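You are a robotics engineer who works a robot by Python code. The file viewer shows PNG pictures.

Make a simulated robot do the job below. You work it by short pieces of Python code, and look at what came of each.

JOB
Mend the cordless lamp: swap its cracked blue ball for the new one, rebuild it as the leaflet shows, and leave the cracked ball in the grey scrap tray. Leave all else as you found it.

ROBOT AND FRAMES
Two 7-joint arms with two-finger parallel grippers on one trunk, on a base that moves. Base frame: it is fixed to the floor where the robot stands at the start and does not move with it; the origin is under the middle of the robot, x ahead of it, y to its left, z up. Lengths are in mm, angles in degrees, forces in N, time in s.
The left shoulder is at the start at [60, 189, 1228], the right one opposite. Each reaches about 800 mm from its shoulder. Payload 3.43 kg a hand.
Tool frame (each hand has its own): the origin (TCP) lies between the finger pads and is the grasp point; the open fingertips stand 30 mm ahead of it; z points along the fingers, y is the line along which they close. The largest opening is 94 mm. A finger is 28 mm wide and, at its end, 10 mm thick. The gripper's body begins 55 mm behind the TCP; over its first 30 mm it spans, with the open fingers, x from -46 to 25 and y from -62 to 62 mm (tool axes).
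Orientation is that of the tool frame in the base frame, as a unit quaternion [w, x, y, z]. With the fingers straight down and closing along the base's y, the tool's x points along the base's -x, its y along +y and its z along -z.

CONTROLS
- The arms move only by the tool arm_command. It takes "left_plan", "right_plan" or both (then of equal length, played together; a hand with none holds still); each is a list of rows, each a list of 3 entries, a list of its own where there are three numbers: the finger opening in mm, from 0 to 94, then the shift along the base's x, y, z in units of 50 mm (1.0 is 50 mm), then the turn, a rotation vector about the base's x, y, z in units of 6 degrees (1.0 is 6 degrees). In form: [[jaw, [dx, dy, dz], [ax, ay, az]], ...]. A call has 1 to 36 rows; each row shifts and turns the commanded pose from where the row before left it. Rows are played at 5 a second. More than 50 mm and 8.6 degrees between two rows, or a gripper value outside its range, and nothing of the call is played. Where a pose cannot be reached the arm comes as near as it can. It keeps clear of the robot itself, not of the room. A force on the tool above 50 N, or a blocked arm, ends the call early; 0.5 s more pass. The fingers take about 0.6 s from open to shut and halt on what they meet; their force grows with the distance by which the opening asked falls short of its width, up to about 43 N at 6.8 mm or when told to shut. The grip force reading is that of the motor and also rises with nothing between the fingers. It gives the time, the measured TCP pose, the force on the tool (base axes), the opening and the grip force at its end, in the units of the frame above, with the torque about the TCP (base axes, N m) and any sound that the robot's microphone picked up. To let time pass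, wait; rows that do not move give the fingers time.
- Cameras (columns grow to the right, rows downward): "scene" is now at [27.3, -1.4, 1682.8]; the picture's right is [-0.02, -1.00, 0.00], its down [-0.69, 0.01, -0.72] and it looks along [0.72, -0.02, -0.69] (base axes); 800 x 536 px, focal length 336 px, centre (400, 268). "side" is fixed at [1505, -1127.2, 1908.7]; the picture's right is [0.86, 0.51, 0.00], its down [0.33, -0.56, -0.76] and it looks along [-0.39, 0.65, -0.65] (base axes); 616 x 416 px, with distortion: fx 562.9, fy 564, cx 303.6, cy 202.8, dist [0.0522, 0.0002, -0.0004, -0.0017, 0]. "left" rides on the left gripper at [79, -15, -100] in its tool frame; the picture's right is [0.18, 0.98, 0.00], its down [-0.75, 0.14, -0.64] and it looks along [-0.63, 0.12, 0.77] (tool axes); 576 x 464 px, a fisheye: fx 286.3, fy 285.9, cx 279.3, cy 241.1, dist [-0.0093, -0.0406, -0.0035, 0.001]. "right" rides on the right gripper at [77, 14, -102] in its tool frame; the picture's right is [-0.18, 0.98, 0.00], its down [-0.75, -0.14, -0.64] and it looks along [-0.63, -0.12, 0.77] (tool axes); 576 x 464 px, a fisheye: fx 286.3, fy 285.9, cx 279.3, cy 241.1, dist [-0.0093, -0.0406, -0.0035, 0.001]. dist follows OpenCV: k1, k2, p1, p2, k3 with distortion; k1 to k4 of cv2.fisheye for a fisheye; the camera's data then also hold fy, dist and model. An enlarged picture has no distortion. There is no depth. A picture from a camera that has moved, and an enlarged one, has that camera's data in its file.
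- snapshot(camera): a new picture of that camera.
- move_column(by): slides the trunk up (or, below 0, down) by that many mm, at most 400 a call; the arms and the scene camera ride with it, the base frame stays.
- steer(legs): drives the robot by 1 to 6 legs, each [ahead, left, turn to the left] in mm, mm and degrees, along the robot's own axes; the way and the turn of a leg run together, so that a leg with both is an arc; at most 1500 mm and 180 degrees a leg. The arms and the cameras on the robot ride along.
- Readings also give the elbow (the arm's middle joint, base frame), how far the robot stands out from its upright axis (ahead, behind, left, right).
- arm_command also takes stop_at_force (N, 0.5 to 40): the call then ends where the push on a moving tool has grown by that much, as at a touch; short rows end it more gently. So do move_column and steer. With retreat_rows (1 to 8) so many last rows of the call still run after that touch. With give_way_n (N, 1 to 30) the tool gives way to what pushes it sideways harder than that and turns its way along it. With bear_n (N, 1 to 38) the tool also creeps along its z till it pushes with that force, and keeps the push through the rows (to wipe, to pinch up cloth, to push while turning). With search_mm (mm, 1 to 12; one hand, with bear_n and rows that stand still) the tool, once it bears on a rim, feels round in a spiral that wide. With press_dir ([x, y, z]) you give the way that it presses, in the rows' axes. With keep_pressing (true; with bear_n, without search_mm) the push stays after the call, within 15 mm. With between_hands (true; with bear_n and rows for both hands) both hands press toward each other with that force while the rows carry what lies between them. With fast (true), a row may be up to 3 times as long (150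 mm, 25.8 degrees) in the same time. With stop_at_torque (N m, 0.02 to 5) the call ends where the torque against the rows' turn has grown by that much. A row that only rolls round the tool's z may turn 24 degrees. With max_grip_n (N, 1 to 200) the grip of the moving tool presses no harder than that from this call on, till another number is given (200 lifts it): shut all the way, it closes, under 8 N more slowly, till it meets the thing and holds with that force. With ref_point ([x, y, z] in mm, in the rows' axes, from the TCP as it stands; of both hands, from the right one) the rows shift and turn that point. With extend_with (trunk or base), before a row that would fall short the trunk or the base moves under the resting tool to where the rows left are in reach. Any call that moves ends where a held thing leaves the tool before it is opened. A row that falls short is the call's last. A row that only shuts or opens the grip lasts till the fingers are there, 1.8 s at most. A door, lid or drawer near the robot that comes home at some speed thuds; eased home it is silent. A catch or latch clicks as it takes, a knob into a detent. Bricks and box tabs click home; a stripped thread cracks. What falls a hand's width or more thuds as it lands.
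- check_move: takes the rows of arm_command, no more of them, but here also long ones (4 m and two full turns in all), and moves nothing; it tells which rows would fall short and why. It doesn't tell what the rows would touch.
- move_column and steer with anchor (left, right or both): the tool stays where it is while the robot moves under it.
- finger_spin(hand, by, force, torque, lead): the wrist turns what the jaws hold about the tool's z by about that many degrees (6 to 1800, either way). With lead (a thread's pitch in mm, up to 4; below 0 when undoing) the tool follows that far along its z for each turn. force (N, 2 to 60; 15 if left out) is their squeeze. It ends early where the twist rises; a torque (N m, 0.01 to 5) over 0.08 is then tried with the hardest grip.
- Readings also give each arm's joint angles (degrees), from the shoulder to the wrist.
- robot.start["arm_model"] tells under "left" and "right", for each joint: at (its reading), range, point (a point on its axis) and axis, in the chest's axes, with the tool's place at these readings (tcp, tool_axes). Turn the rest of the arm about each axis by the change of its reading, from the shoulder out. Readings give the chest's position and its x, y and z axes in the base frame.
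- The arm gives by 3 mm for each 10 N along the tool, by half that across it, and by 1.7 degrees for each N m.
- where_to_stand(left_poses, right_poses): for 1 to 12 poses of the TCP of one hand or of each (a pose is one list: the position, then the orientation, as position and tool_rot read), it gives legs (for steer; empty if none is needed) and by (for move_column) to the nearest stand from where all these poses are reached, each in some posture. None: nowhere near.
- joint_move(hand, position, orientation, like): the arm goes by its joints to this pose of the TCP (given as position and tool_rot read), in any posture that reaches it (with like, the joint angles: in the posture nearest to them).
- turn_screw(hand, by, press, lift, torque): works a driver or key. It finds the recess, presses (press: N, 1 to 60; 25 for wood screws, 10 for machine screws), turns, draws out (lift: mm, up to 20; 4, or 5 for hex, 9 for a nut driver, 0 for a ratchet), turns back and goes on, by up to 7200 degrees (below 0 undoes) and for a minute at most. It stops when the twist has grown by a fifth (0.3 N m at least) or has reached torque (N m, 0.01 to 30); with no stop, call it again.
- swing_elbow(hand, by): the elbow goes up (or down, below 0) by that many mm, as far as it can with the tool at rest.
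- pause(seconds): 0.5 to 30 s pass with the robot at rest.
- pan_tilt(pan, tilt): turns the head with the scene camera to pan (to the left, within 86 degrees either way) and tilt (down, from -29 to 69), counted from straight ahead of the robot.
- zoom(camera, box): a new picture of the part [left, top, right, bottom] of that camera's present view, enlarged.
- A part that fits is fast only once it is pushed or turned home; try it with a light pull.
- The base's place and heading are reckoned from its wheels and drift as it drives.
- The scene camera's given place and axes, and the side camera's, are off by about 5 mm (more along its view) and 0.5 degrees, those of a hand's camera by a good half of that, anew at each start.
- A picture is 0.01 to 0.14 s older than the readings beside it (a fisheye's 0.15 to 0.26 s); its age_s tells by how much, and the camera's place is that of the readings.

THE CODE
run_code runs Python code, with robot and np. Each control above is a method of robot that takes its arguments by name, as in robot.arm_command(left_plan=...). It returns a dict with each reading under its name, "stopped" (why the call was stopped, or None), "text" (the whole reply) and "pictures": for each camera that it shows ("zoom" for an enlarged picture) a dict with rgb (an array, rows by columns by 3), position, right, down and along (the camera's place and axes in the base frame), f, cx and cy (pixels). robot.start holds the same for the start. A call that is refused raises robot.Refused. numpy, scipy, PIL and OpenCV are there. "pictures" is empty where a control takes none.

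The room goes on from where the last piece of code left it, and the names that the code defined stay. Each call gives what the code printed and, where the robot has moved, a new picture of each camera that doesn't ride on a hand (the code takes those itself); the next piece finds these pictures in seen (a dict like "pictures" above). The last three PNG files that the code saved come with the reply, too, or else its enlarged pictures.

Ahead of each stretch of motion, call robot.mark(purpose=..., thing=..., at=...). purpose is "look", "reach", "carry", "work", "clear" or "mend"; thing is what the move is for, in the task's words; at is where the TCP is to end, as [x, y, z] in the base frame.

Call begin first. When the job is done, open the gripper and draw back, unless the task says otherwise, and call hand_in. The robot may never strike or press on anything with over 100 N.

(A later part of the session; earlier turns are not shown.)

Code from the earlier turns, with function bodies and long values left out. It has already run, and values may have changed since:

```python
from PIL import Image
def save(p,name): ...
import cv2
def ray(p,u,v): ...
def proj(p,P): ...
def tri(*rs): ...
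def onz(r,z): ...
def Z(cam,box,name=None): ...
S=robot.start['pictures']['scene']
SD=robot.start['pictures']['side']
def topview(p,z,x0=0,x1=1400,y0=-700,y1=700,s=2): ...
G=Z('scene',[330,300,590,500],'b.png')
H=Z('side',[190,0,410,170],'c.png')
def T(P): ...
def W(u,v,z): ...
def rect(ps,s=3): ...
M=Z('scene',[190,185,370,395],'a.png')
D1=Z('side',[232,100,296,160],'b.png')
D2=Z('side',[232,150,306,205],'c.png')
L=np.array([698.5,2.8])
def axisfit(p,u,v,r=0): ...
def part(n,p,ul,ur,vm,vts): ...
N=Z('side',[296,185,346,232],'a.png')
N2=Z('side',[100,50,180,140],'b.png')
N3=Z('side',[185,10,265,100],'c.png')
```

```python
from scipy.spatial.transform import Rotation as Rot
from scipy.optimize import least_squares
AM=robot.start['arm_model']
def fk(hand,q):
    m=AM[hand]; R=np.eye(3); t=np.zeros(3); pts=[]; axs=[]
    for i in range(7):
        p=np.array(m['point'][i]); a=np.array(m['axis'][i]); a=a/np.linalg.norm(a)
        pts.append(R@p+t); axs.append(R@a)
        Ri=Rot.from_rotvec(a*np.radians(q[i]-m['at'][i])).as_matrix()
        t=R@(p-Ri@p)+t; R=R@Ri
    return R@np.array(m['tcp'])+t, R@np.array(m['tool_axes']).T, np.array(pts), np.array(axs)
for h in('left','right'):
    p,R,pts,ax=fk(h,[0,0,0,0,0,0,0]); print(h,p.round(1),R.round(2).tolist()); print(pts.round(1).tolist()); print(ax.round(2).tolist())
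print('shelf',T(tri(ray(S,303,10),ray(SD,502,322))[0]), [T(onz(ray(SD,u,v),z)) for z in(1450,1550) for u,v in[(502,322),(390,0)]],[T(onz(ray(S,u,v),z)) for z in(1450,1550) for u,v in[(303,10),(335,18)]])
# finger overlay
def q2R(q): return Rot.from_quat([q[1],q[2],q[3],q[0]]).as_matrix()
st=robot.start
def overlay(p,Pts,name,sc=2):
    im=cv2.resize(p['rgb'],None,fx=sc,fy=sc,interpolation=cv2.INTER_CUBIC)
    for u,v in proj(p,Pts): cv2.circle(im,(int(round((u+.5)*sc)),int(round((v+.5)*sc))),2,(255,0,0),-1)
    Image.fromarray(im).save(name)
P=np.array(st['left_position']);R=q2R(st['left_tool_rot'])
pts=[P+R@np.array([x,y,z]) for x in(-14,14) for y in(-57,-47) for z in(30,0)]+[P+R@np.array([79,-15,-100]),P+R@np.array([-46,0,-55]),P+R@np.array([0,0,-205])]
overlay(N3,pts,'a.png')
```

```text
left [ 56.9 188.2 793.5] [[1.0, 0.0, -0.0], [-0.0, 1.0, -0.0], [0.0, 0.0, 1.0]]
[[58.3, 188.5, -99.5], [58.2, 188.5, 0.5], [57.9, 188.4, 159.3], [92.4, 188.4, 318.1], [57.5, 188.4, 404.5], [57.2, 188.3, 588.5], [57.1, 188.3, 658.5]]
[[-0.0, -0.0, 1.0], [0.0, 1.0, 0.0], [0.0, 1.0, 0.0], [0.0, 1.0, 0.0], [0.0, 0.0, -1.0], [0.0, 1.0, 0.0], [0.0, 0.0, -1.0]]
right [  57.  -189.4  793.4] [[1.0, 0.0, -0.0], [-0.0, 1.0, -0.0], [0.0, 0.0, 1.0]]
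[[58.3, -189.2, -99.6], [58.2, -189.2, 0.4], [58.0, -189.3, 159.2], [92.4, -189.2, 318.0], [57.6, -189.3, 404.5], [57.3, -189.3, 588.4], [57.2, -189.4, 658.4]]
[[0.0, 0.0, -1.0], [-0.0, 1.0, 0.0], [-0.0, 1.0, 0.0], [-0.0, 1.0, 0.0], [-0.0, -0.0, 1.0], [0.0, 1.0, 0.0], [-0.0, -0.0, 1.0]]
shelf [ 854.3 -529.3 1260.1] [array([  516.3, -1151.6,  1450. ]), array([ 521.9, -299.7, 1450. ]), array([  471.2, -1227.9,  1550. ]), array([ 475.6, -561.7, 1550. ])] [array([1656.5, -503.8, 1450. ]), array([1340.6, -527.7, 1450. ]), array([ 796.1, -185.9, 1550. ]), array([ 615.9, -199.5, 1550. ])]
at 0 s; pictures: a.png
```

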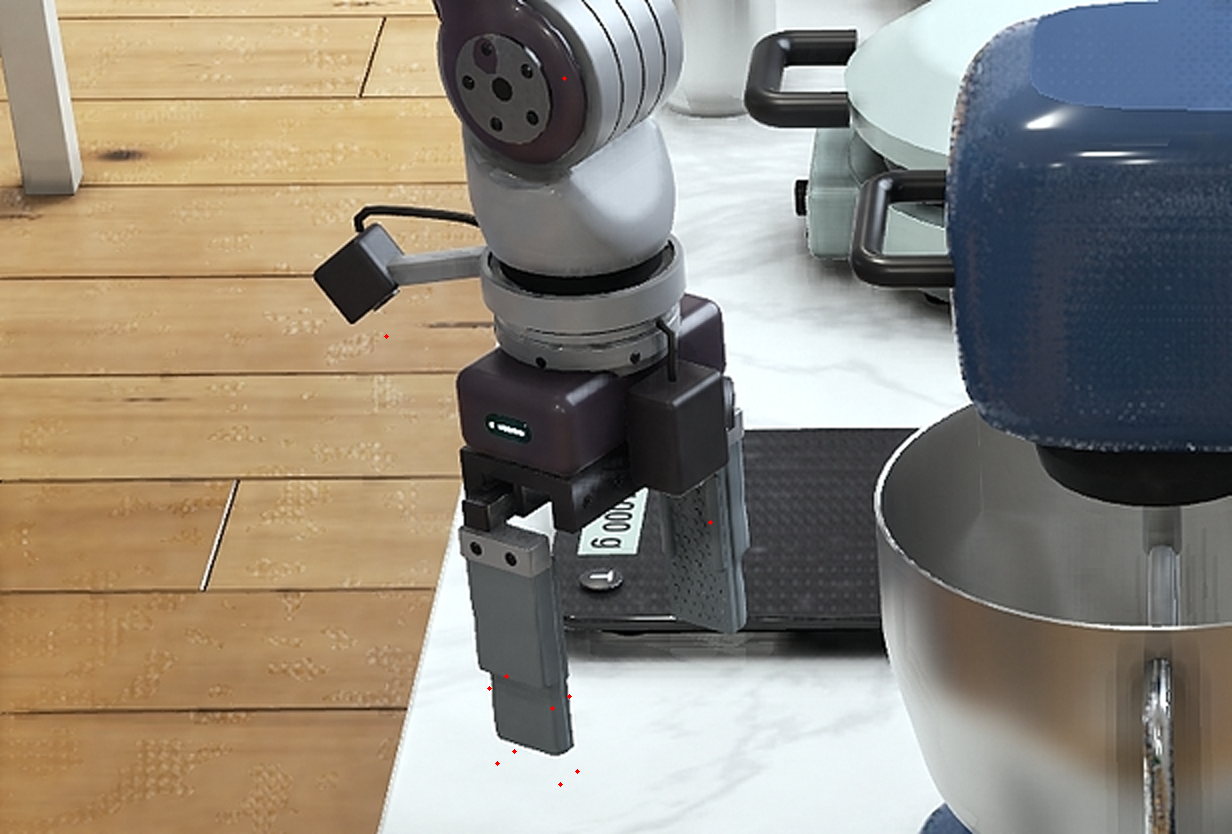

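```python
def toolR(yaw,tilt,roll=0):
    y,a=np.radians(yaw),np.radians(tilt)
    z=np.array([np.cos(y)*np.cos(a),np.sin(y)*np.cos(a),-np.sin(a)]); yv=np.array([-np.sin(y),np.cos(y),0]); x=np.cross(yv,z)
    return np.stack([x,yv,z],1)@Rot.from_euler('z',roll,degrees=True).as_matrix()
LIM=np.array(AM['left']['range'])
def ikall(sh,head,P,R,fps=np.arange(-40,110,3.)):
    # frame-free IK; sh shoulder, head heading; returns sols over forearm pitch (deg below level)
    w=P-205*R[:,2]; d=w-sh; az=np.arctan2(d[1],d[0]); r=np.hypot(d[0],d[1]); e=np.array([np.cos(az),np.sin(az),0]); n=np.array([-e[1],e[0],0]); zz=np.array([0,0,1.])
    j1=(np.degrees(az)-head+180)%360-180; out=[]
    if abs(j1)>125: return out
    for fp in fps:
        s=np.radians(90+fp) # from vertical up
        f=np.array([np.sin(s),np.cos(s)]); fx=np.array([np.cos(s),-np.sin(s)])
        el=np.array([r,d[2]])-270.3*f+35*fx
        D=np.linalg.norm(el); l1,l2=158.8,162.6
        c=(D*D-l1*l1-l2*l2)/(2*l1*l2)
        if abs(c)>1: continue
        b=np.arccos(c); a1=np.arctan2(el[0],el[1])-np.arctan2(l2*np.sin(b),l1+l2*np.cos(b))
        j2=np.degrees(a1); j3=np.degrees(b)-12.4; j4=90+fp-j2-j3
        F=f[0]*e+f[1]*zz; Fx=fx[0]*e+fx[1]*zz
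        Rl=np.stack([Fx,n,F],1).T@R
        A,Bb,Cc=Rot.from_matrix(Rl).as_euler('ZYZ',degrees=True)
        for j5,j6,j7 in((-A,Bb,-Cc),(-(A+180),-Bb,-(Cc+180))):
            q=np.array([j1,j2,j3,j4,(j5+180)%360-180,j6,(j7+180)%360-180])
            m=min((q-LIM[:,0]).min(),(LIM[:,1]-q).min())
            if m>2 and abs(q[4])<130:
                E=sh+el[0]*e+el[1]*zz
                out.append(dict(q=q,fp=fp,E=E,w=w,F=F,n=n,m=m,mid=sh+l1*(np.sin(a1)*e+np.cos(a1)*zz)))
    return out
import warnings; warnings.filterwarnings('ignore')
def boxd(P,lo,hi):
    d=np.maximum(np.array(lo)-P,P-np.array(hi)); return np.linalg.norm(np.maximum(d,0),axis=1)+np.minimum(d.max(1),0)
def segd(P,a,b):
    a=np.array(a,float);b=np.array(b,float); t=np.clip((P-a)@(b-a)/((b-a)@(b-a)),0,1); return np.linalg.norm(P-a-t[:,None]*(b-a),axis=1)
lf_e=np.array([-153,0,-265.]); lf_L=np.linalg.norm(lf_e); lf_e/=lf_L; lf_n=np.cross(lf_e,[0,1,0])
ROD=np.array([225,-116.])
def obst(P,shade=False):
    d={}
    d['table']=boxd(P,[0,-700,700],[640,0,786]); d['counter']=boxd(P,[-30,23,0],[650,900,863])
    d['mixer']=np.minimum(boxd(P,[160,105,863],[510,340,1215]),boxd(P,[265,70,950],[290,120,1050]))
    d['rod']=segd(P,[*ROD,790],[*ROD,1066])-5
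    d['lbase']=np.linalg.norm(np.maximum(np.stack([np.linalg.norm(P[:,:2]-ROD,axis=1)-70,P[:,2]-810],1),0),axis=1)
    Q=P-np.array([198,-238,1051.]); d['leaflet']=boxd(np.stack([Q@lf_e,Q[:,1],Q@lf_n],1),[0,-425,-2],[lf_L,0,2])
    d['strut']=np.minimum(segd(P,[235,-310,790],[165,-310,990]),segd(P,[235,-590,790],[165,-590,990]))
    d['tray']=boxd(P,[350,-498,786],[482,-366,818]); d['wall']=650-P[:,0]
    if shade: d['shade']=np.linalg.norm(np.maximum(np.stack([np.linalg.norm(P[:,:2]-ROD,axis=1)-72,np.abs(P[:,2]-1025)-22],1),0),axis=1)
    return d
def gridbox(lo,hi,s=10):
    ax=[np.linspace(l,h,max(2,int(np.ceil((h-l)/s))+1)) for l,h in zip(lo,hi)]
    G=np.stack(np.meshgrid(*ax,indexing='ij'),-1).reshape(-1,3)
    m=((np.isclose(G,lo))|(np.isclose(G,hi))).any(1); return G[m]
def handpts(hand,jaw):
    s=-1 if hand=='left' else 1
    ps=[gridbox([-25,-55,-105],[25,55,-55]),gridbox([-46,-20,-105],[-25,20,-58]),gridbox([-14,jaw/2,-60],[14,jaw/2+13,30]),gridbox([-14,-jaw/2-13,-60],[14,-jaw/2,30])]
    ps=np.vstack(ps); rad=np.zeros(len(ps))
    ex=np.array([[90,s*16,-113,22],[60,s*10,-122,8],[0,0,-125,38],[0,0,-160,40],[0,15,-205,45],[0,-15,-205,45]])
    return np.vstack([ps,ex[:,:3]]),np.r_[rad,ex[:,3]]
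def handclear(hand,P,R,jaw,skip=(),shade=False):
    hp,rad=handpts(hand,jaw); d=obst(P+hp@R.T,shade); d={k:round(float((v-rad).min()),1) for k,v in d.items() if k not in skip}; k=min(d,key=d.get); return d[k],k
def armclear(s,shade=False):
    pts=[s['w']-s['F']*t for t in np.linspace(0,220,12)]+[s['E']+s['n']*k for k in(-15,15)]+[s['mid']]
    rad=np.r_[np.full(12,45),62,62,65]; d=obst(np.array(pts),shade); d={k:round(float((v-rad).min()),1) for k,v in d.items()}; k=min(d,key=d.get); return d[k],k
def shoulders(u0,v0,h,zs):
    c,s=np.cos(np.radians(h)),np.sin(np.radians(h))
    return dict(left=np.array([u0+59*c-189*s,v0+59*s+189*c,zs]),right=np.array([u0+59*c+189*s,v0+59*s-189*c,zs]))
NB=np.array([391,-244,813.])
for tilt in(40,45):
  for yaw in range(-120,121,15):
    R=toolR(yaw,tilt); P=NB-15*R[:,2]
    print(tilt,yaw,handclear('left' if yaw<0 else 'right',P,R,75,skip=('table',)),end=' | ')
  print()
```

```text
40 -120 (79.0, 'tray') | 40 -105 (74.7, 'lbase') | 40 -90 (62.2, 'lbase') | 40 -75 (22.8, 'lbase') | 40 -60 (-5.1, 'lbase') | 40 -45 (-8.9, 'rod') | 40 -30 (-8.7, 'rod') | 40 -15 (15.5, 'lbase') | 40 0 (21.4, 'strut') | 40 15 (7.2, 'strut') | 40 30 (2.3, 'strut') | 40 45 (33.4, 'strut') | 40 60 (29.5, 'tray') | 40 75 (-5.0, 'tray') | 40 90 (-13.7, 'tray') | 40 105 (-13.7, 'tray') | 40 120 (-13.7, 'tray') | 
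45 -120 (79.0, 'tray') | 45 -105 (77.4, 'lbase') | 45 -90 (65.5, 'lbase') | 45 -75 (29.5, 'lbase') | 45 -60 (8.3, 'lbase') | 45 -45 (3.7, 'rod') | 45 -30 (3.8, 'rod') | 45 -15 (23.5, 'lbase') | 45 0 (26.6, 'leaflet') | 45 15 (23.8, 'strut') | 45 30 (8.3, 'strut') | 45 45 (37.3, 'strut') | 45 60 (32.5, 'tray') | 45 75 (4.2, 'tray') | 45 90 (-0.1, 'tray') | 45 105 (-0.1, 'tray') | 45 120 (-0.1, 'tray') |
at 0 s; pictures: none, as the robot has not moved
```

```python
def baseclear(u0,v0,h):
    c,s=np.cos(np.radians(h)),np.sin(np.radians(h))
    def loc(p): p=np.array(p,float)-[u0,v0]; return np.stack([p[:,0]*c+p[:,1]*s,-p[:,0]*s+p[:,1]*c,0*p[:,0]],1)
    legs=loc([[35,-40],[35,-674]]); d1=(boxd(legs,[-232,-215,-1],[232,215,1])-32).min()
    cab=loc([[-10,v] for v in range(45,600,20)]); d2=boxd(cab,[-232,-215,-1],[232,215,1]).min()
    return round(min(d1,d2))
res=[]
for hand,yaws in(('left',[-90,-80,-70,-60,-30,-25,-20,-15,-10,-5]),('right',[-10,0,10,40,50,60,65])):
  for yaw in yaws:
    R=toolR(yaw,44); P=NB-15*R[:,2]; hc=handclear(hand,P,R,75,skip=('table',))
    for su in(-200,-160,-120,-80):
      best=None
      for sv in range(-500,101,50):
        for zs in(1150,1230,1310):
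          for s in ikall(np.array([su,sv,zs]),0,P,R,np.arange(20,100,4.)):
            ac=armclear(s)
            if best is None or ac[0]>best[0][0]: best=(ac,sv,zs,s['fp'],s['q'].round().tolist())
      print(hand,yaw,su,hc,best)
```

```text
left -90 -80 (64.7, 'lbase') ((55.3, 'rod'), 0, 1150, np.float64(60.0), [-10.0, 72.0, 11.0, 67.0, 72.0, 48.0, -139.0])
left -80 -200 (39.6, 'lbase') ((-24.1, 'rod'), -100, 1150, np.float64(24.0), [1.0, 105.0, -4.0, 13.0, -130.0, -67.0, 78.0])
left -80 -160 (39.6, 'lbase') ((23.4, 'rod'), 100, 1150, np.float64(24.0), [-20.0, 97.0, 13.0, 4.0, 52.0, 52.0, -88.0])
left -80 -120 (39.6, 'lbase') ((29.4, 'rod'), 100, 1150, np.float64(48.0), [-21.0, 77.0, 15.0, 45.0, 73.0, 40.0, -117.0])
left -80 -80 (39.6, 'lbase') ((49.6, 'rod'), 0, 1230, np.float64(68.0), [-11.0, 89.0, -0.0, 70.0, 88.0, 42.0, -149.0])
left -70 -200 (17.6, 'lbase') ((-0.3, 'rod'), 50, 1150, np.float64(24.0), [-15.0, 97.0, 13.0, 4.0, 52.0, 49.0, -84.0])
left -70 -160 (17.6, 'lbase') ((10.4, 'rod'), 100, 1150, np.float64(32.0), [-21.0, 80.0, 35.0, 7.0, 58.0, 39.0, -89.0])
left -70 -120 (17.6, 'lbase') ((17.0, 'rod'), 100, 1150, np.float64(56.0), [-23.0, 77.0, 6.0, 63.0, 92.0, 32.0, -129.0])
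left -70 -80 (17.6, 'lbase') ((37.9, 'rod'), -50, 1230, np.float64(76.0), [-6.0, 87.0, -2.0, 82.0, 102.0, 41.0, -161.0])
left -60 -200 (5.6, 'lbase') ((-8.3, 'rod'), 100, 1150, np.float64(32.0), [-22.0, 89.0, 15.0, 18.0, 57.0, 32.0, -81.0])
left -60 -160 (5.6, 'lbase') ((-6.5, 'rod'), 100, 1150, np.float64(36.0), [-24.0, 72.0, 46.0, 9.0, 63.0, 29.0, -86.0])
left -60 -120 (5.6, 'lbase') ((3.8, 'rod'), -50, 1230, np.float64(72.0), [-8.0, 87.0, 1.0, 75.0, 109.0, 37.0, -156.0])
left -60 -80 (5.6, 'lbase') ((19.7, 'rod'), -50, 1230, np.float64(80.0), [-8.0, 79.0, 11.0, 80.0, 119.0, 40.0, -168.0])
left -30 -200 (1.1, 'rod') ((5.2, 'rod'), -300, 1150, np.float64(56.0), [17.0, 62.0, 35.0, 49.0, 92.0, 32.0, -129.0])
left -30 -160 (1.1, 'rod') ((6.5, 'rod'), -350, 1150, np.float64(60.0), [24.0, 58.0, 39.0, 54.0, 92.0, 36.0, -136.0])
left -30 -120 (1.1, 'rod') ((6.8, 'rod'), -400, 1150, np.float64(64.0), [32.0, 58.0, 34.0, 62.0, 90.0, 40.0, -142.0])
left -30 -80 (1.1, 'rod') ((6.8, 'rod'), -450, 1150, np.float64(68.0), [40.0, 65.0, 18.0, 75.0, 87.0, 43.0, -149.0])
left -25 -200 (5.6, 'rod') ((12.5, 'rod'), -200, 1150, np.float64(48.0), [3.0, 50.0, 70.0, 18.0, 91.0, 20.0, -112.0])
left -25 -160 (5.6, 'rod') ((14.2, 'rod'), -250, 1230, np.float64(76.0), [10.0, 80.0, 11.0, 75.0, -46.0, -35.0, 14.0])
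left -25 -120 (5.6, 'rod') ((15.1, 'leaflet'), -300, 1150, np.float64(76.0), [18.0, 53.0, 33.0, 80.0, 124.0, 37.0, -164.0])
left -25 -80 (5.6, 'rod') ((15.2, 'rod'), -400, 1230, np.float64(80.0), [34.0, 79.0, 11.0, 80.0, 111.0, 42.0, -167.0])
left -20 -200 (12.6, 'lbase') ((15.4, 'rod'), -50, 1150, np.float64(44.0), [-18.0, 54.0, 68.0, 12.0, 89.0, 2.0, -91.0])
left -20 -160 (12.6, 'lbase') ((14.9, 'leaflet'), -100, 1150, np.float64(48.0), [-13.0, 41.0, 88.0, 9.0, 125.0, 7.0, -130.0])
left -20 -120 (12.6, 'lbase') ((17.8, 'leaflet'), -150, 1230, np.float64(88.0), [-6.0, 84.0, -2.0, 96.0, -14.0, -44.0, 1.0])
left -20 -80 (12.6, 'lbase') ((25.4, 'leaflet'), -200, 1230, np.float64(96.0), [2.0, 78.0, 9.0, 100.0, -20.0, -52.0, -3.0])
left -15 -200 (21.7, 'lbase') ((18.0, 'leaflet'), 50, 1150, np.float64(36.0), [-30.0, 69.0, 52.0, 5.0, -50.0, 14.0, 60.0])
left -15 -160 (21.7, 'lbase') ((16.4, 'rod'), 50, 1150, np.float64(44.0), [-32.0, 57.0, 63.0, 14.0, -84.0, 13.0, 96.0])
left -15 -120 (21.7, 'lbase') ((14.3, 'leaflet'), 0, 1150, np.float64(48.0), [-30.0, 41.0, 88.0, 9.0, -106.0, 11.0, 117.0])
left -15 -80 (21.7, 'lbase') ((14.2, 'leaflet'), -250, 1230, np.float64(96.0), [8.0, 77.0, 10.0, 99.0, -21.0, -52.0, -3.0])
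left -10 -200 (25.8, 'leaflet') ((10.6, 'leaflet'), 100, 1150, np.float64(32.0), [-36.0, 82.0, 31.0, 9.0, -52.0, 24.0, 68.0])
left -10 -160 (25.8, 'leaflet') ((11.4, 'leaflet'), 100, 1150, np.float64(36.0), [-39.0, 69.0, 52.0, 5.0, -61.0, 23.0, 80.0])
left -10 -120 (25.8, 'leaflet') ((12.2, 'leaflet'), 100, 1150, np.float64(40.0), [-42.0, 59.0, 66.0, 5.0, -70.0, 24.0, 91.0])
left -10 -80 (25.8, 'leaflet') ((13.0, 'leaflet'), 100, 1150, np.float64(44.0), [-45.0, 50.0, 77.0, 7.0, -78.0, 25.0, 102.0])
left -5 -200 (25.1, 'leaflet') ((-0.1, 'leaflet'), 100, 1150, np.float64(28.0), [-37.0, 87.0, 27.0, 4.0, -50.0, 30.0, 69.0])
left -5 -160 (25.1, 'leaflet') ((-0.5, 'leaflet'), 100, 1150, np.float64(36.0), [-40.0, 71.0, 47.0, 8.0, -62.0, 28.0, 85.0])
left -5 -120 (25.1, 'leaflet') ((0.3, 'leaflet'), 100, 1150, np.float64(40.0), [-43.0, 61.0, 62.0, 8.0, -69.0, 28.0, 95.0])
left -5 -80 (25.1, 'leaflet') ((1.2, 'leaflet'), 100, 1150, np.float64(44.0), [-47.0, 52.0, 72.0, 9.0, -75.0, 30.0, 105.0])
right -10 -200 (10.0, 'lbase') ((10.6, 'leaflet'), 100, 1150, np.float64(32.0), [-36.0, 82.0, 31.0, 9.0, -52.0, 24.0, 68.0])
right -10 -160 (10.0, 'lbase') ((11.4, 'leaflet'), 100, 1150, np.float64(36.0), [-39.0, 69.0, 52.0, 5.0, -61.0, 23.0, 80.0])
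right -10 -120 (10.0, 'lbase') ((12.2, 'leaflet'), 100, 1150, np.float64(40.0), [-42.0, 59.0, 66.0, 5.0, -70.0, 24.0, 91.0])
right -10 -80 (10.0, 'lbase') ((13.0, 'leaflet'), 100, 1150, np.float64(44.0), [-45.0, 50.0, 77.0, 7.0, -78.0, 25.0, 102.0])
right 0 -200 (25.7, 'leaflet') ((-11.0, 'leaflet'), 100, 1150, np.float64(28.0), [-38.0, 91.0, 18.0, 9.0, -52.0, 35.0, 75.0])
right 0 -160 (25.7, 'leaflet') ((-11.3, 'leaflet'), 100, 1150, np.float64(36.0), [-41.0, 74.0, 40.0, 12.0, -63.0, 32.0, 90.0])
right 0 -120 (25.7, 'leaflet') ((-10.3, 'leaflet'), 100, 1150, np.float64(40.0), [-44.0, 63.0, 56.0, 11.0, -68.0, 33.0, 99.0])
right 0 -80 (25.7, 'leaflet') ((-3.4, 'leaflet'), -250, 1150, np.float64(96.0), [1.0, 66.0, 2.0, 117.0, -1.0, -52.0, -0.0])
right 10 -200 (20.2, 'strut') ((-33.2, 'leaflet'), -300, 1230, np.float64(72.0), [4.0, 87.0, -1.0, 75.0, 10.0, -28.0, -4.0])
right 10 -160 (20.2, 'strut') ((-22.6, 'leaflet'), -200, 1230, np.float64(80.0), [-10.0, 86.0, -2.0, 87.0, 25.0, -37.0, -6.0])
right 10 -120 (20.2, 'strut') ((-12.0, 'leaflet'), -350, 1230, np.float64(88.0), [12.0, 83.0, 1.0, 95.0, -3.0, -44.0, 0.0])
right 10 -80 (20.2, 'strut') ((-1.0, 'leaflet'), -300, 1230, np.float64(96.0), [5.0, 73.0, 18.0, 95.0, 4.0, -52.0, 1.0])
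right 40 -200 (24.4, 'strut') ((-23.6, 'leaflet'), -450, 1150, np.float64(60.0), [13.0, 75.0, 6.0, 69.0, -122.0, 23.0, 144.0])
right 40 -160 (24.4, 'strut') ((-4.1, 'leaflet'), -400, 1230, np.float64(72.0), [7.0, 84.0, 7.0, 72.0, 47.0, -32.0, -18.0])
right 40 -120 (24.4, 'strut') ((10.1, 'leaflet'), -250, 1230, np.float64(80.0), [-14.0, 85.0, -2.0, 86.0, -117.0, 41.0, 168.0])
right 40 -80 (24.4, 'strut') ((22.5, 'leaflet'), -450, 1230, np.float64(88.0), [17.0, 85.0, -4.0, 97.0, 24.0, -44.0, -1.0])
right 50 -200 (43.2, 'tray') ((-17.0, 'leaflet'), -450, 1150, np.float64(56.0), [10.0, 77.0, 6.0, 63.0, -98.0, 28.0, 130.0])
right 50 -160 (43.2, 'tray') ((7.6, 'leaflet'), -300, 1230, np.float64(68.0), [-8.0, 94.0, -11.0, 75.0, -98.0, 38.0, 149.0])
right 50 -120 (43.2, 'tray') ((22.1, 'leaflet'), -450, 1230, np.float64(76.0), [12.0, 84.0, 2.0, 79.0, 50.0, -36.0, -15.0])
right 50 -80 (43.2, 'tray') ((35.8, 'leaflet'), -450, 1230, np.float64(84.0), [13.0, 79.0, 9.0, 86.0, 41.0, -41.0, -5.0])
right 60 -200 (31.7, 'tray') ((-8.1, 'leaflet'), -400, 1150, np.float64(52.0), [2.0, 81.0, 3.0, 58.0, -78.0, 38.0, 123.0])
right 60 -160 (31.7, 'tray') ((11.6, 'leaflet'), -300, 1150, np.float64(60.0), [-10.0, 72.0, 11.0, 67.0, -79.0, 43.0, 137.0])
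right 60 -120 (31.7, 'tray') ((36.2, 'leaflet'), -450, 1230, np.float64(72.0), [9.0, 90.0, -7.0, 78.0, -111.0, 37.0, 156.0])
right 60 -80 (31.7, 'tray') ((51.2, 'leaflet'), -300, 1230, np.float64(80.0), [-12.0, 83.0, 2.0, 84.0, -98.0, 44.0, 166.0])
right 65 -200 (21.3, 'tray') ((-7.9, 'leaflet'), -450, 1150, np.float64(48.0), [7.0, 88.0, -7.0, 57.0, -73.0, 40.0, 117.0])
right 65 -160 (21.3, 'tray') ((20.8, 'leaflet'), -400, 1150, np.float64(60.0), [1.0, 80.0, -4.0, 74.0, -84.0, 40.0, 136.0])
right 65 -120 (21.3, 'tray') ((39.7, 'leaflet'), -300, 1230, np.float64(68.0), [-11.0, 89.0, -2.0, 70.0, -82.0, 45.0, 149.0])
right 65 -80 (21.3, 'tray') ((56.7, 'leaflet'), -500, 1230, np.float64(76.0), [16.0, 87.0, -3.0, 82.0, -118.0, 38.0, 163.0])
at 0 s; pictures: none, as the robot has not moved
```

```python
print('blue cart leg',T(onz(ray(SD,57,213),0)),'white leg',T(onz(ray(SD,163,31),0)))
print('scale',[T(onz(ray(H,u,v),870)) for u,v in[(115,192),(192,193),(190,140)]])
u0,v0,h=-233,-254,25
print('baseclear',baseclear(u0,v0,h))
def Rz(d): return Rot.from_euler('z',d,degrees=True).as_matrix()
def R2q(R): q=Rot.from_matrix(R).as_quat(); return [float(q[3]),float(q[0]),float(q[1]),float(q[2])]
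def emu(hand,poses,dz=0):
    # poses in table frame, as if robot stood at u0,v0,h
    P=np.array(st[hand+'_position']);R=q2R(st[hand+'_tool_rot']); rows=[]
    for Pt,Rt in poses:
        Pn=Rz(-h)@(np.array(Pt,float)-[u0,v0,dz]); Rn=Rz(-h)@Rt
        rows.append([60,list((Pn-P)/50),list(np.degrees(Rot.from_matrix(Rn@R.T).as_rotvec())/6)]); P,R=Pn,Rn
    return robot.check_move(**{hand+'_plan':rows})['text']
def gp(p,yaw,tilt,off=(0,0,15)): R=toolR(yaw,tilt); return (np.array(p,float)-R@np.array(off),R)
print('R finial',emu('right',[gp([225,-116,1120],30,90),gp([225,-116,1065],30,90),gp([225,-116,1120],30,90),gp([110,-185,1000],30,90),gp([110,-185,800],30,90)]))
print('R ball',emu('right',[gp([150,-116,950],15,44),gp([225,-116,848],15,44),gp([225,-116,1110],15,44),gp([410,-400,1110],40,60),gp([410,-410,820],40,60),gp([400,-300,900],55,44),gp([391,-244,813],57,44),gp([391,-244,1110],57,44),gp([225,-116,1110],15,44)]))
print('L',emu('left',[gp([100,0,950],-15,45),gp([172,-102,806],-15,45),gp([150,-100,950],-7,42),gp([225,-116,1050],-7,42),gp([225,-116,1120],-7,42),gp([60,260,1000],40,42),gp([60,260,910],40,42),gp([105,130,866],25,42),gp([35,62,866],20,42),gp([110,-50,900],0,42),gp([110,-50,790],0,42),gp([45,-50,790],0,42),gp([55,-115,790],0,42)]))
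```

```text
blue cart leg [-889.2  683.8    0. ] white leg [-719.5 2878.     0. ]
scale [array([ 41.4, 450.9, 870. ]), array([160.5, 445.1, 870. ]), array([148.9, 625.7, 870. ])]
baseclear 69
R finial every row is in reach
R ball every row is in reach
L left hand would fall short: row 2, 3, 4, 6, 7, 8, 9, 10, 11, 12, 13 (row 2: joint 3, 7 at its end (1 is at the shoulder); short by 96.0 mm and 1.0 degrees; another posture of the arm reaches the last pose; with extend_with the robot looks for a place from which the rows are in reach)
at 0 s; pictures: scene, side
```

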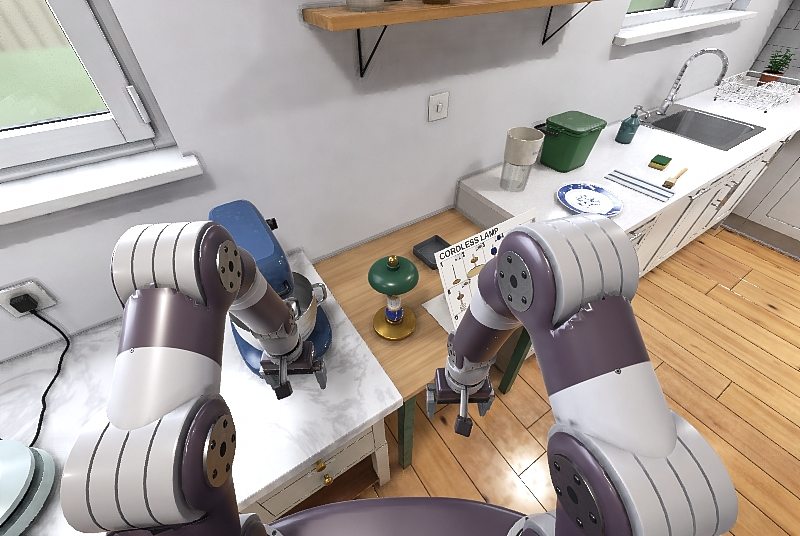

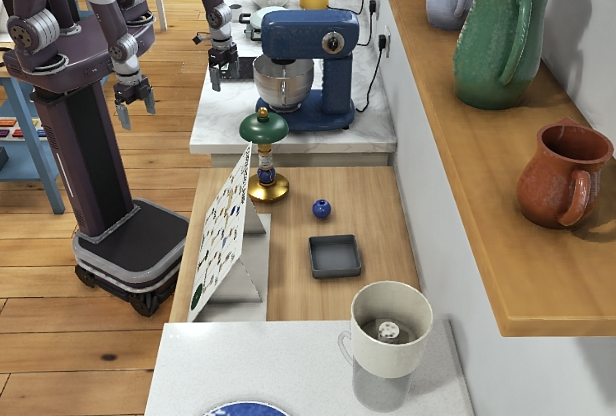

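```python
SH=shoulders(u0,v0,h,1229)
def rad(hand,p): d=np.array(p[:2])-SH[hand][:2]; return np.degrees(np.arctan2(d[1],d[0]))
def gl(p,tilt=42): return gp(p,rad('left',p),tilt)
lead=[gl([50,90,985],80),gl([60,60,975],70),gl([75,20,960],60),gl([95,-20,930],50),gl([130,-70,880],45)]
print('L',emu('left',lead+[gl([172,-108,806],45),gl([150,-100,950]),gl([225,-116,1050]),gl([225,-116,1120]),gl([150,50,1120]),gl([60,260,1000]),gl([60,260,910]),gl([105,130,866]),gl([35,62,866]),gl([110,-50,900]),gl([110,-50,790]),gl([45,-50,790]),gl([55,-115,790]),gl([225,-116,880]),gl([225,-116,1100]),gl([120,0,1100]),gl([35,62,950])]))
for p in ([172,-108,806],[225,-116,1120],[35,62,866],[55,-115,790]):
    P,R=gl(p); ss=ikall(SH['left'],h,P,R,np.arange(20,140,10.))
    print(p,[(s['fp'],s['q'][1:6].round().tolist(),s['E'].round().tolist()) for s in ss if abs(s['q'][4])<90])
```

```text
L every row is in reach
[172, -108, 806] [(np.float64(90.0), [48.0, 73.0, 59.0, 0.0, -48.0], [-25.0, -85.0, 1224.0]), (np.float64(100.0), [62.0, 44.0, 84.0, 0.0, -58.0], [22.0, -91.0, 1225.0])]
[225, -116, 1120] [(np.float64(50.0), [-9.0, 63.0, 86.0, 0.0, -8.0], [-136.0, -73.0, 1452.0]), (np.float64(60.0), [11.0, 29.0, 110.0, 0.0, -18.0], [-102.0, -77.0, 1484.0])]
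[35, 62, 866] [(np.float64(110.0), [29.0, 81.0, 89.0, 0.0, -68.0], [-61.0, 23.0, 1279.0]), (np.float64(120.0), [46.0, 59.0, 105.0, 0.0, -78.0], [-19.0, 40.0, 1265.0]), (np.float64(130.0), [67.0, 28.0, 125.0, 0.0, -88.0], [20.0, 56.0, 1243.0])]
[55, -115, 790] [(np.float64(110.0), [49.0, 83.0, 69.0, 0.0, -68.0], [-47.0, -96.0, 1203.0]), (np.float64(120.0), [64.0, 57.0, 89.0, 0.0, -78.0], [-3.0, -104.0, 1189.0]), (np.float64(130.0), [86.0, 19.0, 115.0, 0.0, -88.0], [39.0, -112.0, 1167.0])]
at 0 s; pictures: scene, side
```

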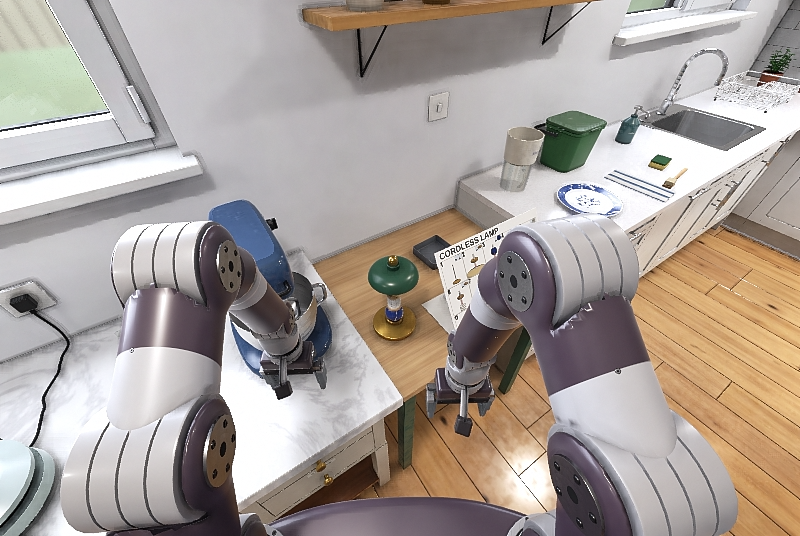

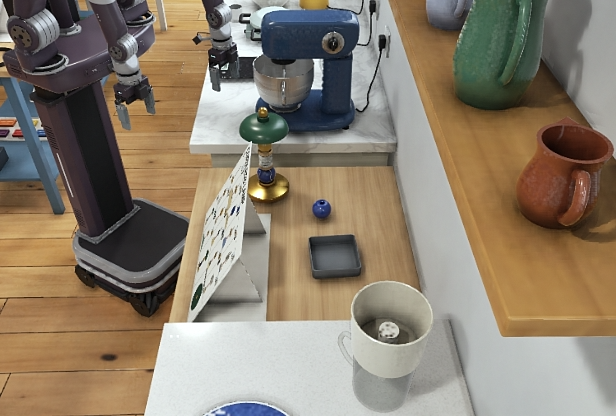

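```python
ST=dict(robot.start); CMD={}; JAW={'left':94,'right':94}
def upd(r):
    for k,v in r.items():
        if k not in('pictures',): ST[k]=v
def meas(hand): return np.array(ST[hand+'_position'],float),q2R(ST[hand+'_tool_rot'])
def sync(hand): CMD[hand]=meas(hand)
for hd in('left','right'): sync(hd)
def shoulder(hand):
    return np.array(ST['chest position'])+np.array(ST['chest axes']).T@np.array([58.2,188.5 if hand=='left' else -189.2,0.5])
def azim(hand,P): d=np.array(P[:2])-shoulder(hand)[:2]; return np.degrees(np.arctan2(d[1],d[0]))
def yawtilt(R):
    yaw=np.degrees(np.arctan2(-R[0,1],R[1,1])); e=np.array([np.cos(np.radians(yaw)),np.sin(np.radians(yaw)),0])
    return yaw,np.degrees(np.arctan2(-R[2,2],R[:,2]@e))
def wrap(a): return (a+180)%360-180
def wp(hand,P,yaw,tilt,jaw,b=0):
    # waypoint: TCP, yaw (None = in the arm's plane), tilt, jaw, blend radius
    return np.array([*P,0 if yaw is None else wrap(yaw-azim(hand,P)),tilt,jaw,b],float)
def curwp(hand):
    P,R=CMD[hand]; y,t=yawtilt(R); return wp(hand,P,y,t,JAW[hand])
def dense(hand,wps,start=None):
    ws=[curwp(hand) if start is None else start]+list(wps); pts=[ws[0][:6]]
    for i in range(1,len(ws)):
        a,b=ws[i-1][:6],ws[i][:6]; r=ws[i][6] if i<len(ws)-1 else 0
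        if r>0:
            c=ws[i+1][:6]; la=np.linalg.norm((b-a)[:3])+1e-6; lc=np.linalg.norm((c-b)[:3])+1e-6
            fa=min(r/la,0.5 if ws[i-1][6]>0 and i>1 else 1); fc=min(r/lc,0.5 if ws[i+1][6]>0 and i+1<len(ws)-1 else 1)
            p0=b+(a-b)*fa; p2=b+(c-b)*fc
            pts+=list(np.linspace(pts[-1],p0,60)[1:]); pts+=[(1-t)**2*p0+2*t*(1-t)*b+t*t*p2 for t in np.linspace(0,1,40)[1:]]
        else: pts+=list(np.linspace(pts[-1],b,60)[1:])
    return np.array(pts)
def topose(hand,w): return w[:3].copy(),toolR(azim(hand,w[:3])+w[3],w[4]),w[5]
def plan(hand,wps,v=40,wv=6.5,n=None,ramp=2.0,vf=None,start=None):
    D=dense(hand,wps,start); yaw=np.unwrap(np.radians([azim(hand,p[:3])+p[3] for p in D]))
    ds=np.linalg.norm(np.diff(D[:,:3],axis=0),axis=1); vv=np.full(len(ds),float(v)) if vf is None else np.minimum(v,[vf(p) for p in D[1:]])
    c=np.maximum(ds/vv,np.hypot(np.degrees(np.diff(yaw)),np.diff(D[:,4]))/wv)+1e-9
    s=np.r_[0,np.cumsum(c)]; N=max(1,int(np.ceil(s[-1]+ramp*0.75))) if n is None else n
    k=np.arange(N)+0.5; wgt=np.minimum(1,np.minimum(k+0.3,N-k+0.3)/max(ramp,1e-3)); t=np.cumsum(wgt)/wgt.sum()*s[-1]
    return [topose(hand,np.array([np.interp(x,s,D[:,j]) for j in range(6)])) for x in t]
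def torows(hand,poses):
    P,R=CMD[hand]; rows=[]
    for Pn,Rn,j in poses:
        rows.append([float(np.clip(round(j,1),0,94)),[float(x) for x in (Pn-P)/50],[float(x) for x in np.degrees(Rot.from_matrix(Rn@R.T).as_rotvec())/6]]); P,R=Pn,Rn
    return rows
def rep(hand):
    P,R=meas(hand); Pc,Rc=CMD[hand]; y,t=yawtilt(R)
    print(hand[0].upper(),'pos',P,'err',(P-Pc).round(1),np.degrees(Rot.from_matrix(R@Rc.T).as_rotvec()).round(1),'yaw %.1f tilt %.1f'%(y,t),'F',ST[hand+'_wrist_force'],'T',ST[hand+'_wrist_torque'],'w',ST[hand+'_grip_width'],ST[hand+'_finger_force'],'q',np.round(ST[hand+'_joint angles']).tolist())
STD=('time_s','left_','right_','trunk travel','robot x','stands out','chest ','head pan')
def extra(r):
    ls=[l for l in r['text'].split('\n') if not l.startswith(STD) and l.strip()]
    if ls or r.get('stopped'): print('  >>',r.get('stopped'),ls)
def run(left=None,right=None,quiet=False,**kw):
    pl={h_:p for h_,p in(('left',left),('right',right)) if p}
    n=max(len(p) for p in pl.values())
    pl={h_:list(p)+[p[-1]]*(n-len(p)) for h_,p in pl.items()}
    for i in range(0,n,36):
        r=robot.arm_command(**{h_+'_plan':torows(h_,p[i:i+36]) for h_,p in pl.items()},**kw); upd(r); extra(r)
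        for h_,p in pl.items():
            e=p[i:i+36][-1]; JAW[h_]=e[2]
            if r['stopped']: sync(h_)
            else: CMD[h_]=(e[0].copy(),e[1].copy())
        if r['stopped']: break
    if not quiet:
        for h_ in pl: rep(h_)
    return r
def chk(left=None,right=None):
    pl={h_:p for h_,p in(('left',left),('right',right)) if p}; n=max(len(p) for p in pl.values())
    pl={h_:list(p)+[p[-1]]*(n-len(p)) for h_,p in pl.items()}
    idx=np.unique(np.linspace(0,n-1,min(n,36)).round().astype(int))
    return robot.check_move(**{h_+'_plan':torows(h_,[p[i] for i in idx]) for h_,p in pl.items()})['text']
def mark(purpose,thing,at): robot.mark(purpose=purpose,thing=thing,at=[round(float(x),1) for x in at])
# leg
tgt=W(u0,v0,0)[:2]-np.array(ST['robot x, y, heading'][:2]); th=np.radians(57.0)
Vm=np.array([[np.sin(th),-(1-np.cos(th))],[1-np.cos(th),np.sin(th)]])/th
leg=np.linalg.solve(Vm,tgt); print(tgt,leg)
mark('reach','cap nut of the lamp',[698,3,1085])
r=run(right=plan('right',[wp('right',[350,-215,1160],0,90,60)]))
```

```text
[ 384.436 -356.482] [ 174.87307978 -517.81010868]
  >> None ["right joints allow a turn about the tool's z of: [170.0, -160.0]"]
R pos [ 348.6 -214.6 1161.2] err [-1.4  0.4  1.2] [-0.1 -0.2 -0.1] yaw -0.1 tilt 89.8 F [0.2, -0.3, -0.5] T [-0.02, 0.02, -0.01] w 60.0 0.0 q [5.0, 1.0, 12.0, 122.0, 0.0, 45.0, -5.0]
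at 2 s; pictures: scene, side
```

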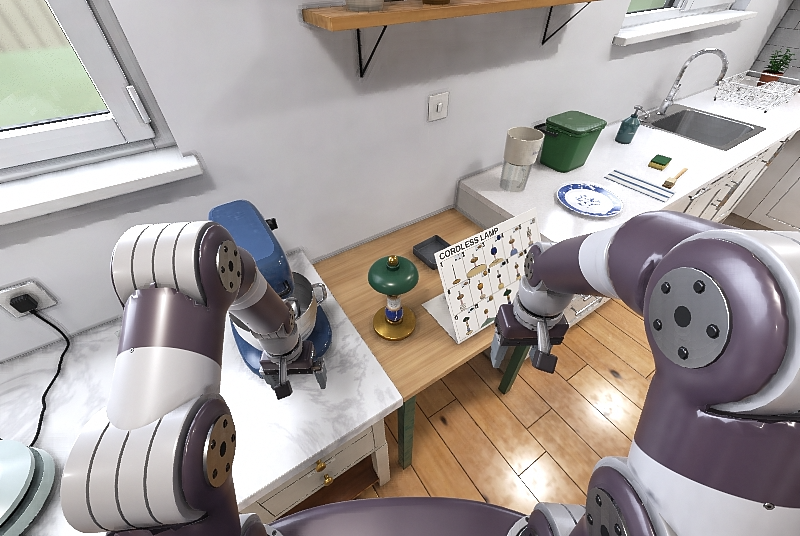

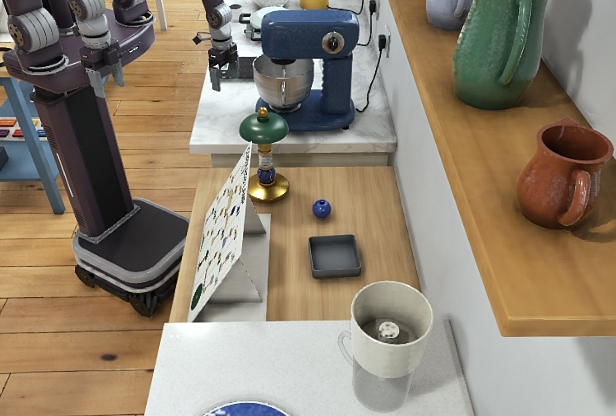

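```python
LF=Z('scene',[430,205,555,350])
zs2=[Z('scene',[430,205,550,290]),Z('scene',[430,265,550,350])]
Image.fromarray(rect(zs2)).save('a.png')
S1=robot.snapshot(camera='scene')['pictures']['scene']
mark('reach','cordless lamp',[698,3,1085])
r=robot.steer(legs=[[175,-518,57]]); upd(r); print(r['text'])
for hd in('left','right'): sync(hd)
```

```text
time_s: 5.2
left_position: [426.3, 104.0, 996.4]
left_tool_rot: [-0.001, -0.482, 0.876, 0.0]
left_wrist_force: [0.5, 0.3, 0.4]
left_wrist_torque: [-0.01, 0.02, -0.01]
left_grip_width: 94.2
left_finger_force: 0.1
left_joint angles: [4.1, 26.7, 23.6, 109.6, 0.1, 20.1, -4.2]
left_elbow: [363.7, -6.8, 1447.5]
right_position: [759.4, -169.4, 1160.5]
right_tool_rot: [0.0, -0.481, 0.876, 0.001]
right_wrist_force: [0.7, -0.2, -1.0]
right_wrist_torque: [0.0, 0.04, -0.02]
right_grip_width: 60.0
right_finger_force: 0.1
right_joint angles: [5.1, 0.9, 12.3, 121.9, 0.0, 44.7, -5.0]
right_elbow: [626.0, -343.7, 1531.9]
trunk travel left (down, up): [-800.0, 190.0]
robot x, y, heading: [389.1, -350.9, 57.4]
stands out: [449.0, 231.0, 273.0, 265.0]
chest position: [393.1, -348.0, 1228.7]
chest axes: [[0.5358, 0.8443, -0.0025], [-0.8443, 0.5358, 0.002], [0.0031, 0.001, 1.0]]
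head pan, tilt: [-1.3, 43.8]
cut short: leg 1
at 5 s; pictures: scene, side, a.png
```

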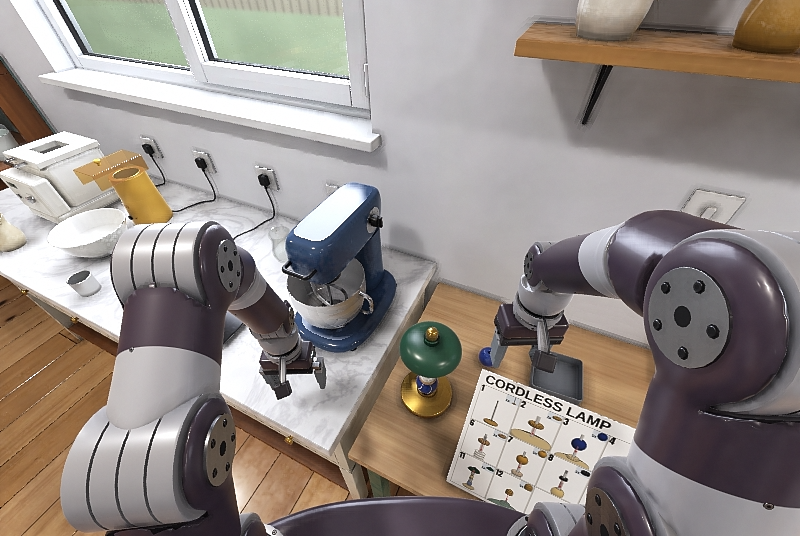

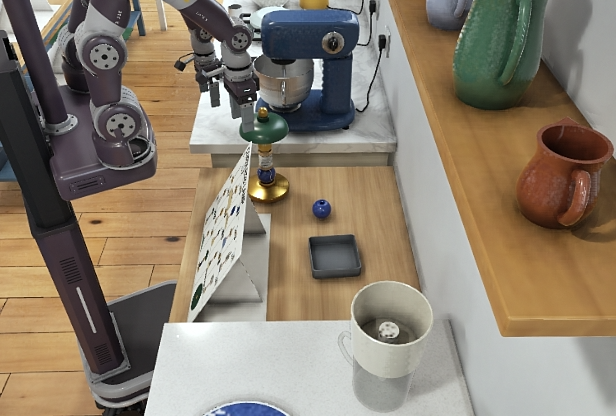

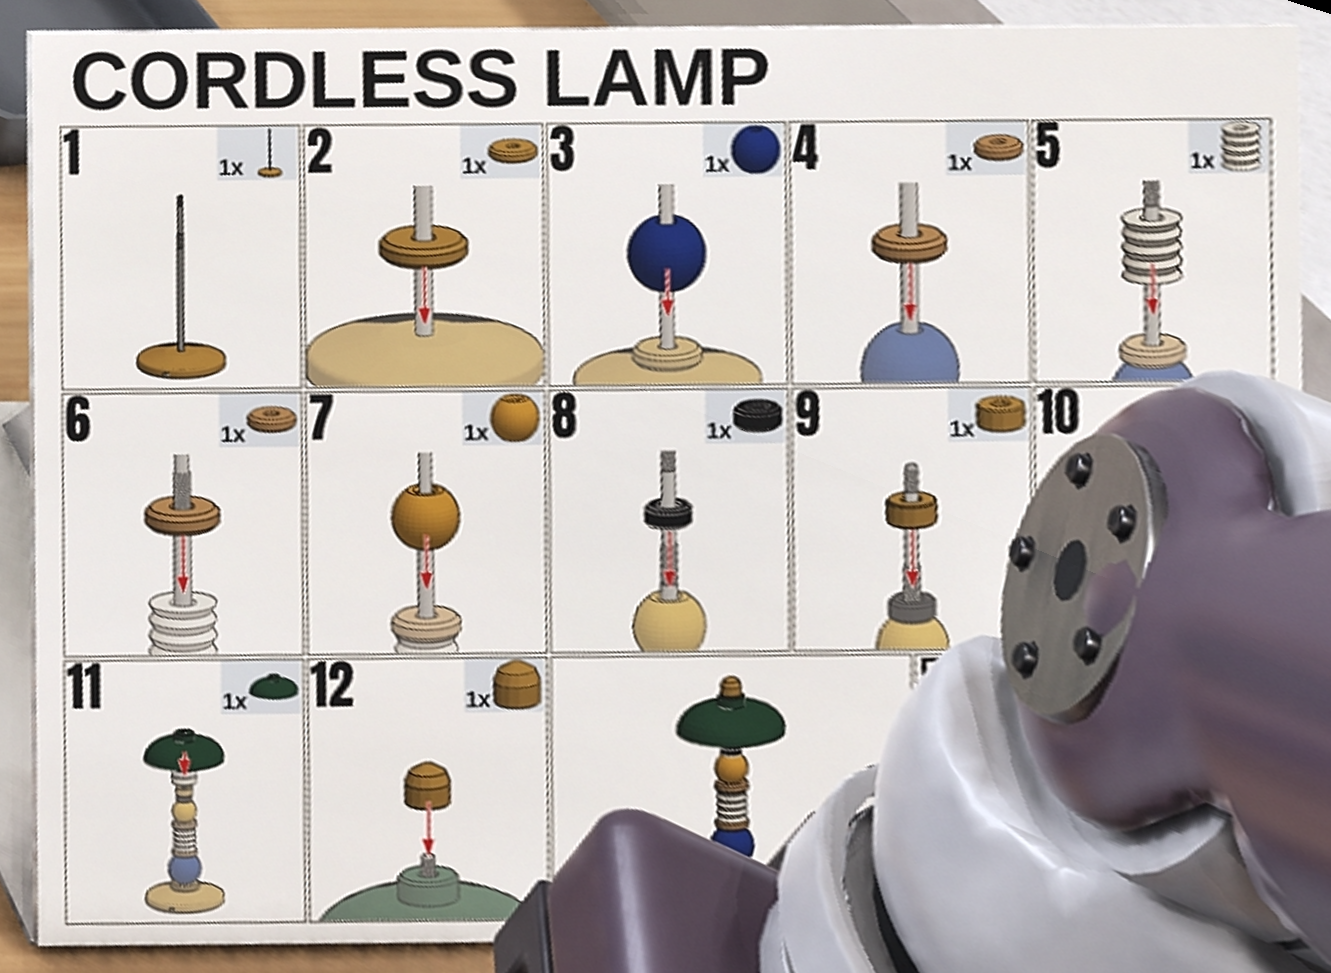

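```python
print(r['stopped'],[k for k in r.keys()])
print({k:v for k,v in r.items() if 'cut' in k})
S2=seen['scene']; print({k:v for k,v in S2.items() if k!='rgb'})
print({k:v for k,v in seen['side'].items() if k!='rgb'})
A2=Z('scene',[375,310,515,430],'a.png')
B2=Z('side',[60,260,260,416],'b.png')
RC=robot.snapshot(camera='right')['pictures']['right']; LC=robot.snapshot(camera='left')['pictures']['left']
Image.fromarray(np.hstack([LC['rgb'],RC['rgb']])).save('c.png')
```

```text
None ['stopped', 'text', 'time_s', 'left_position', 'left_tool_rot', 'left_wrist_force', 'left_wrist_torque', 'left_grip_width', 'left_finger_force', 'left_joint angles', 'left_elbow', 'right_position', 'right_tool_rot', 'right_wrist_force', 'right_wrist_torque', 'right_grip_width', 'right_finger_force', 'right_joint angles', 'right_elbow', 'trunk travel left (down, up)', 'robot x, y, heading', 'stands out', 'chest position', 'chest axes', 'head pan, tilt', 'cut short', 'pictures']
{'cut short': 'leg 1'}
{'position': array([ 408.9, -327.8, 1682.7]), 'right': array([ 0.8324, -0.5541, -0.002 ]), 'down': array([-0.3858, -0.577 , -0.7198]), 'along': array([ 0.3977,  0.6   , -0.6941]), 'f': 336.0, 'cx': 400.0, 'cy': 268.0, 'age_s': 0.02}
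{'position': array([ 1505. , -1127.2,  1908.7]), 'right': array([0.8595, 0.5112, 0.    ]), 'down': array([ 0.3317, -0.5577, -0.7609]), 'along': array([-0.3889,  0.654 , -0.6489]), 'f': 562.9, 'cx': 303.6, 'cy': 202.8, 'fy': 564.0, 'dist': array([ 0.0522,  0.0002, -0.0004, -0.0017,  0.    ]), 'model': 'radial', 'age_s': 0.115}
at 5 s; pictures: a.png, b.png, c.png
```

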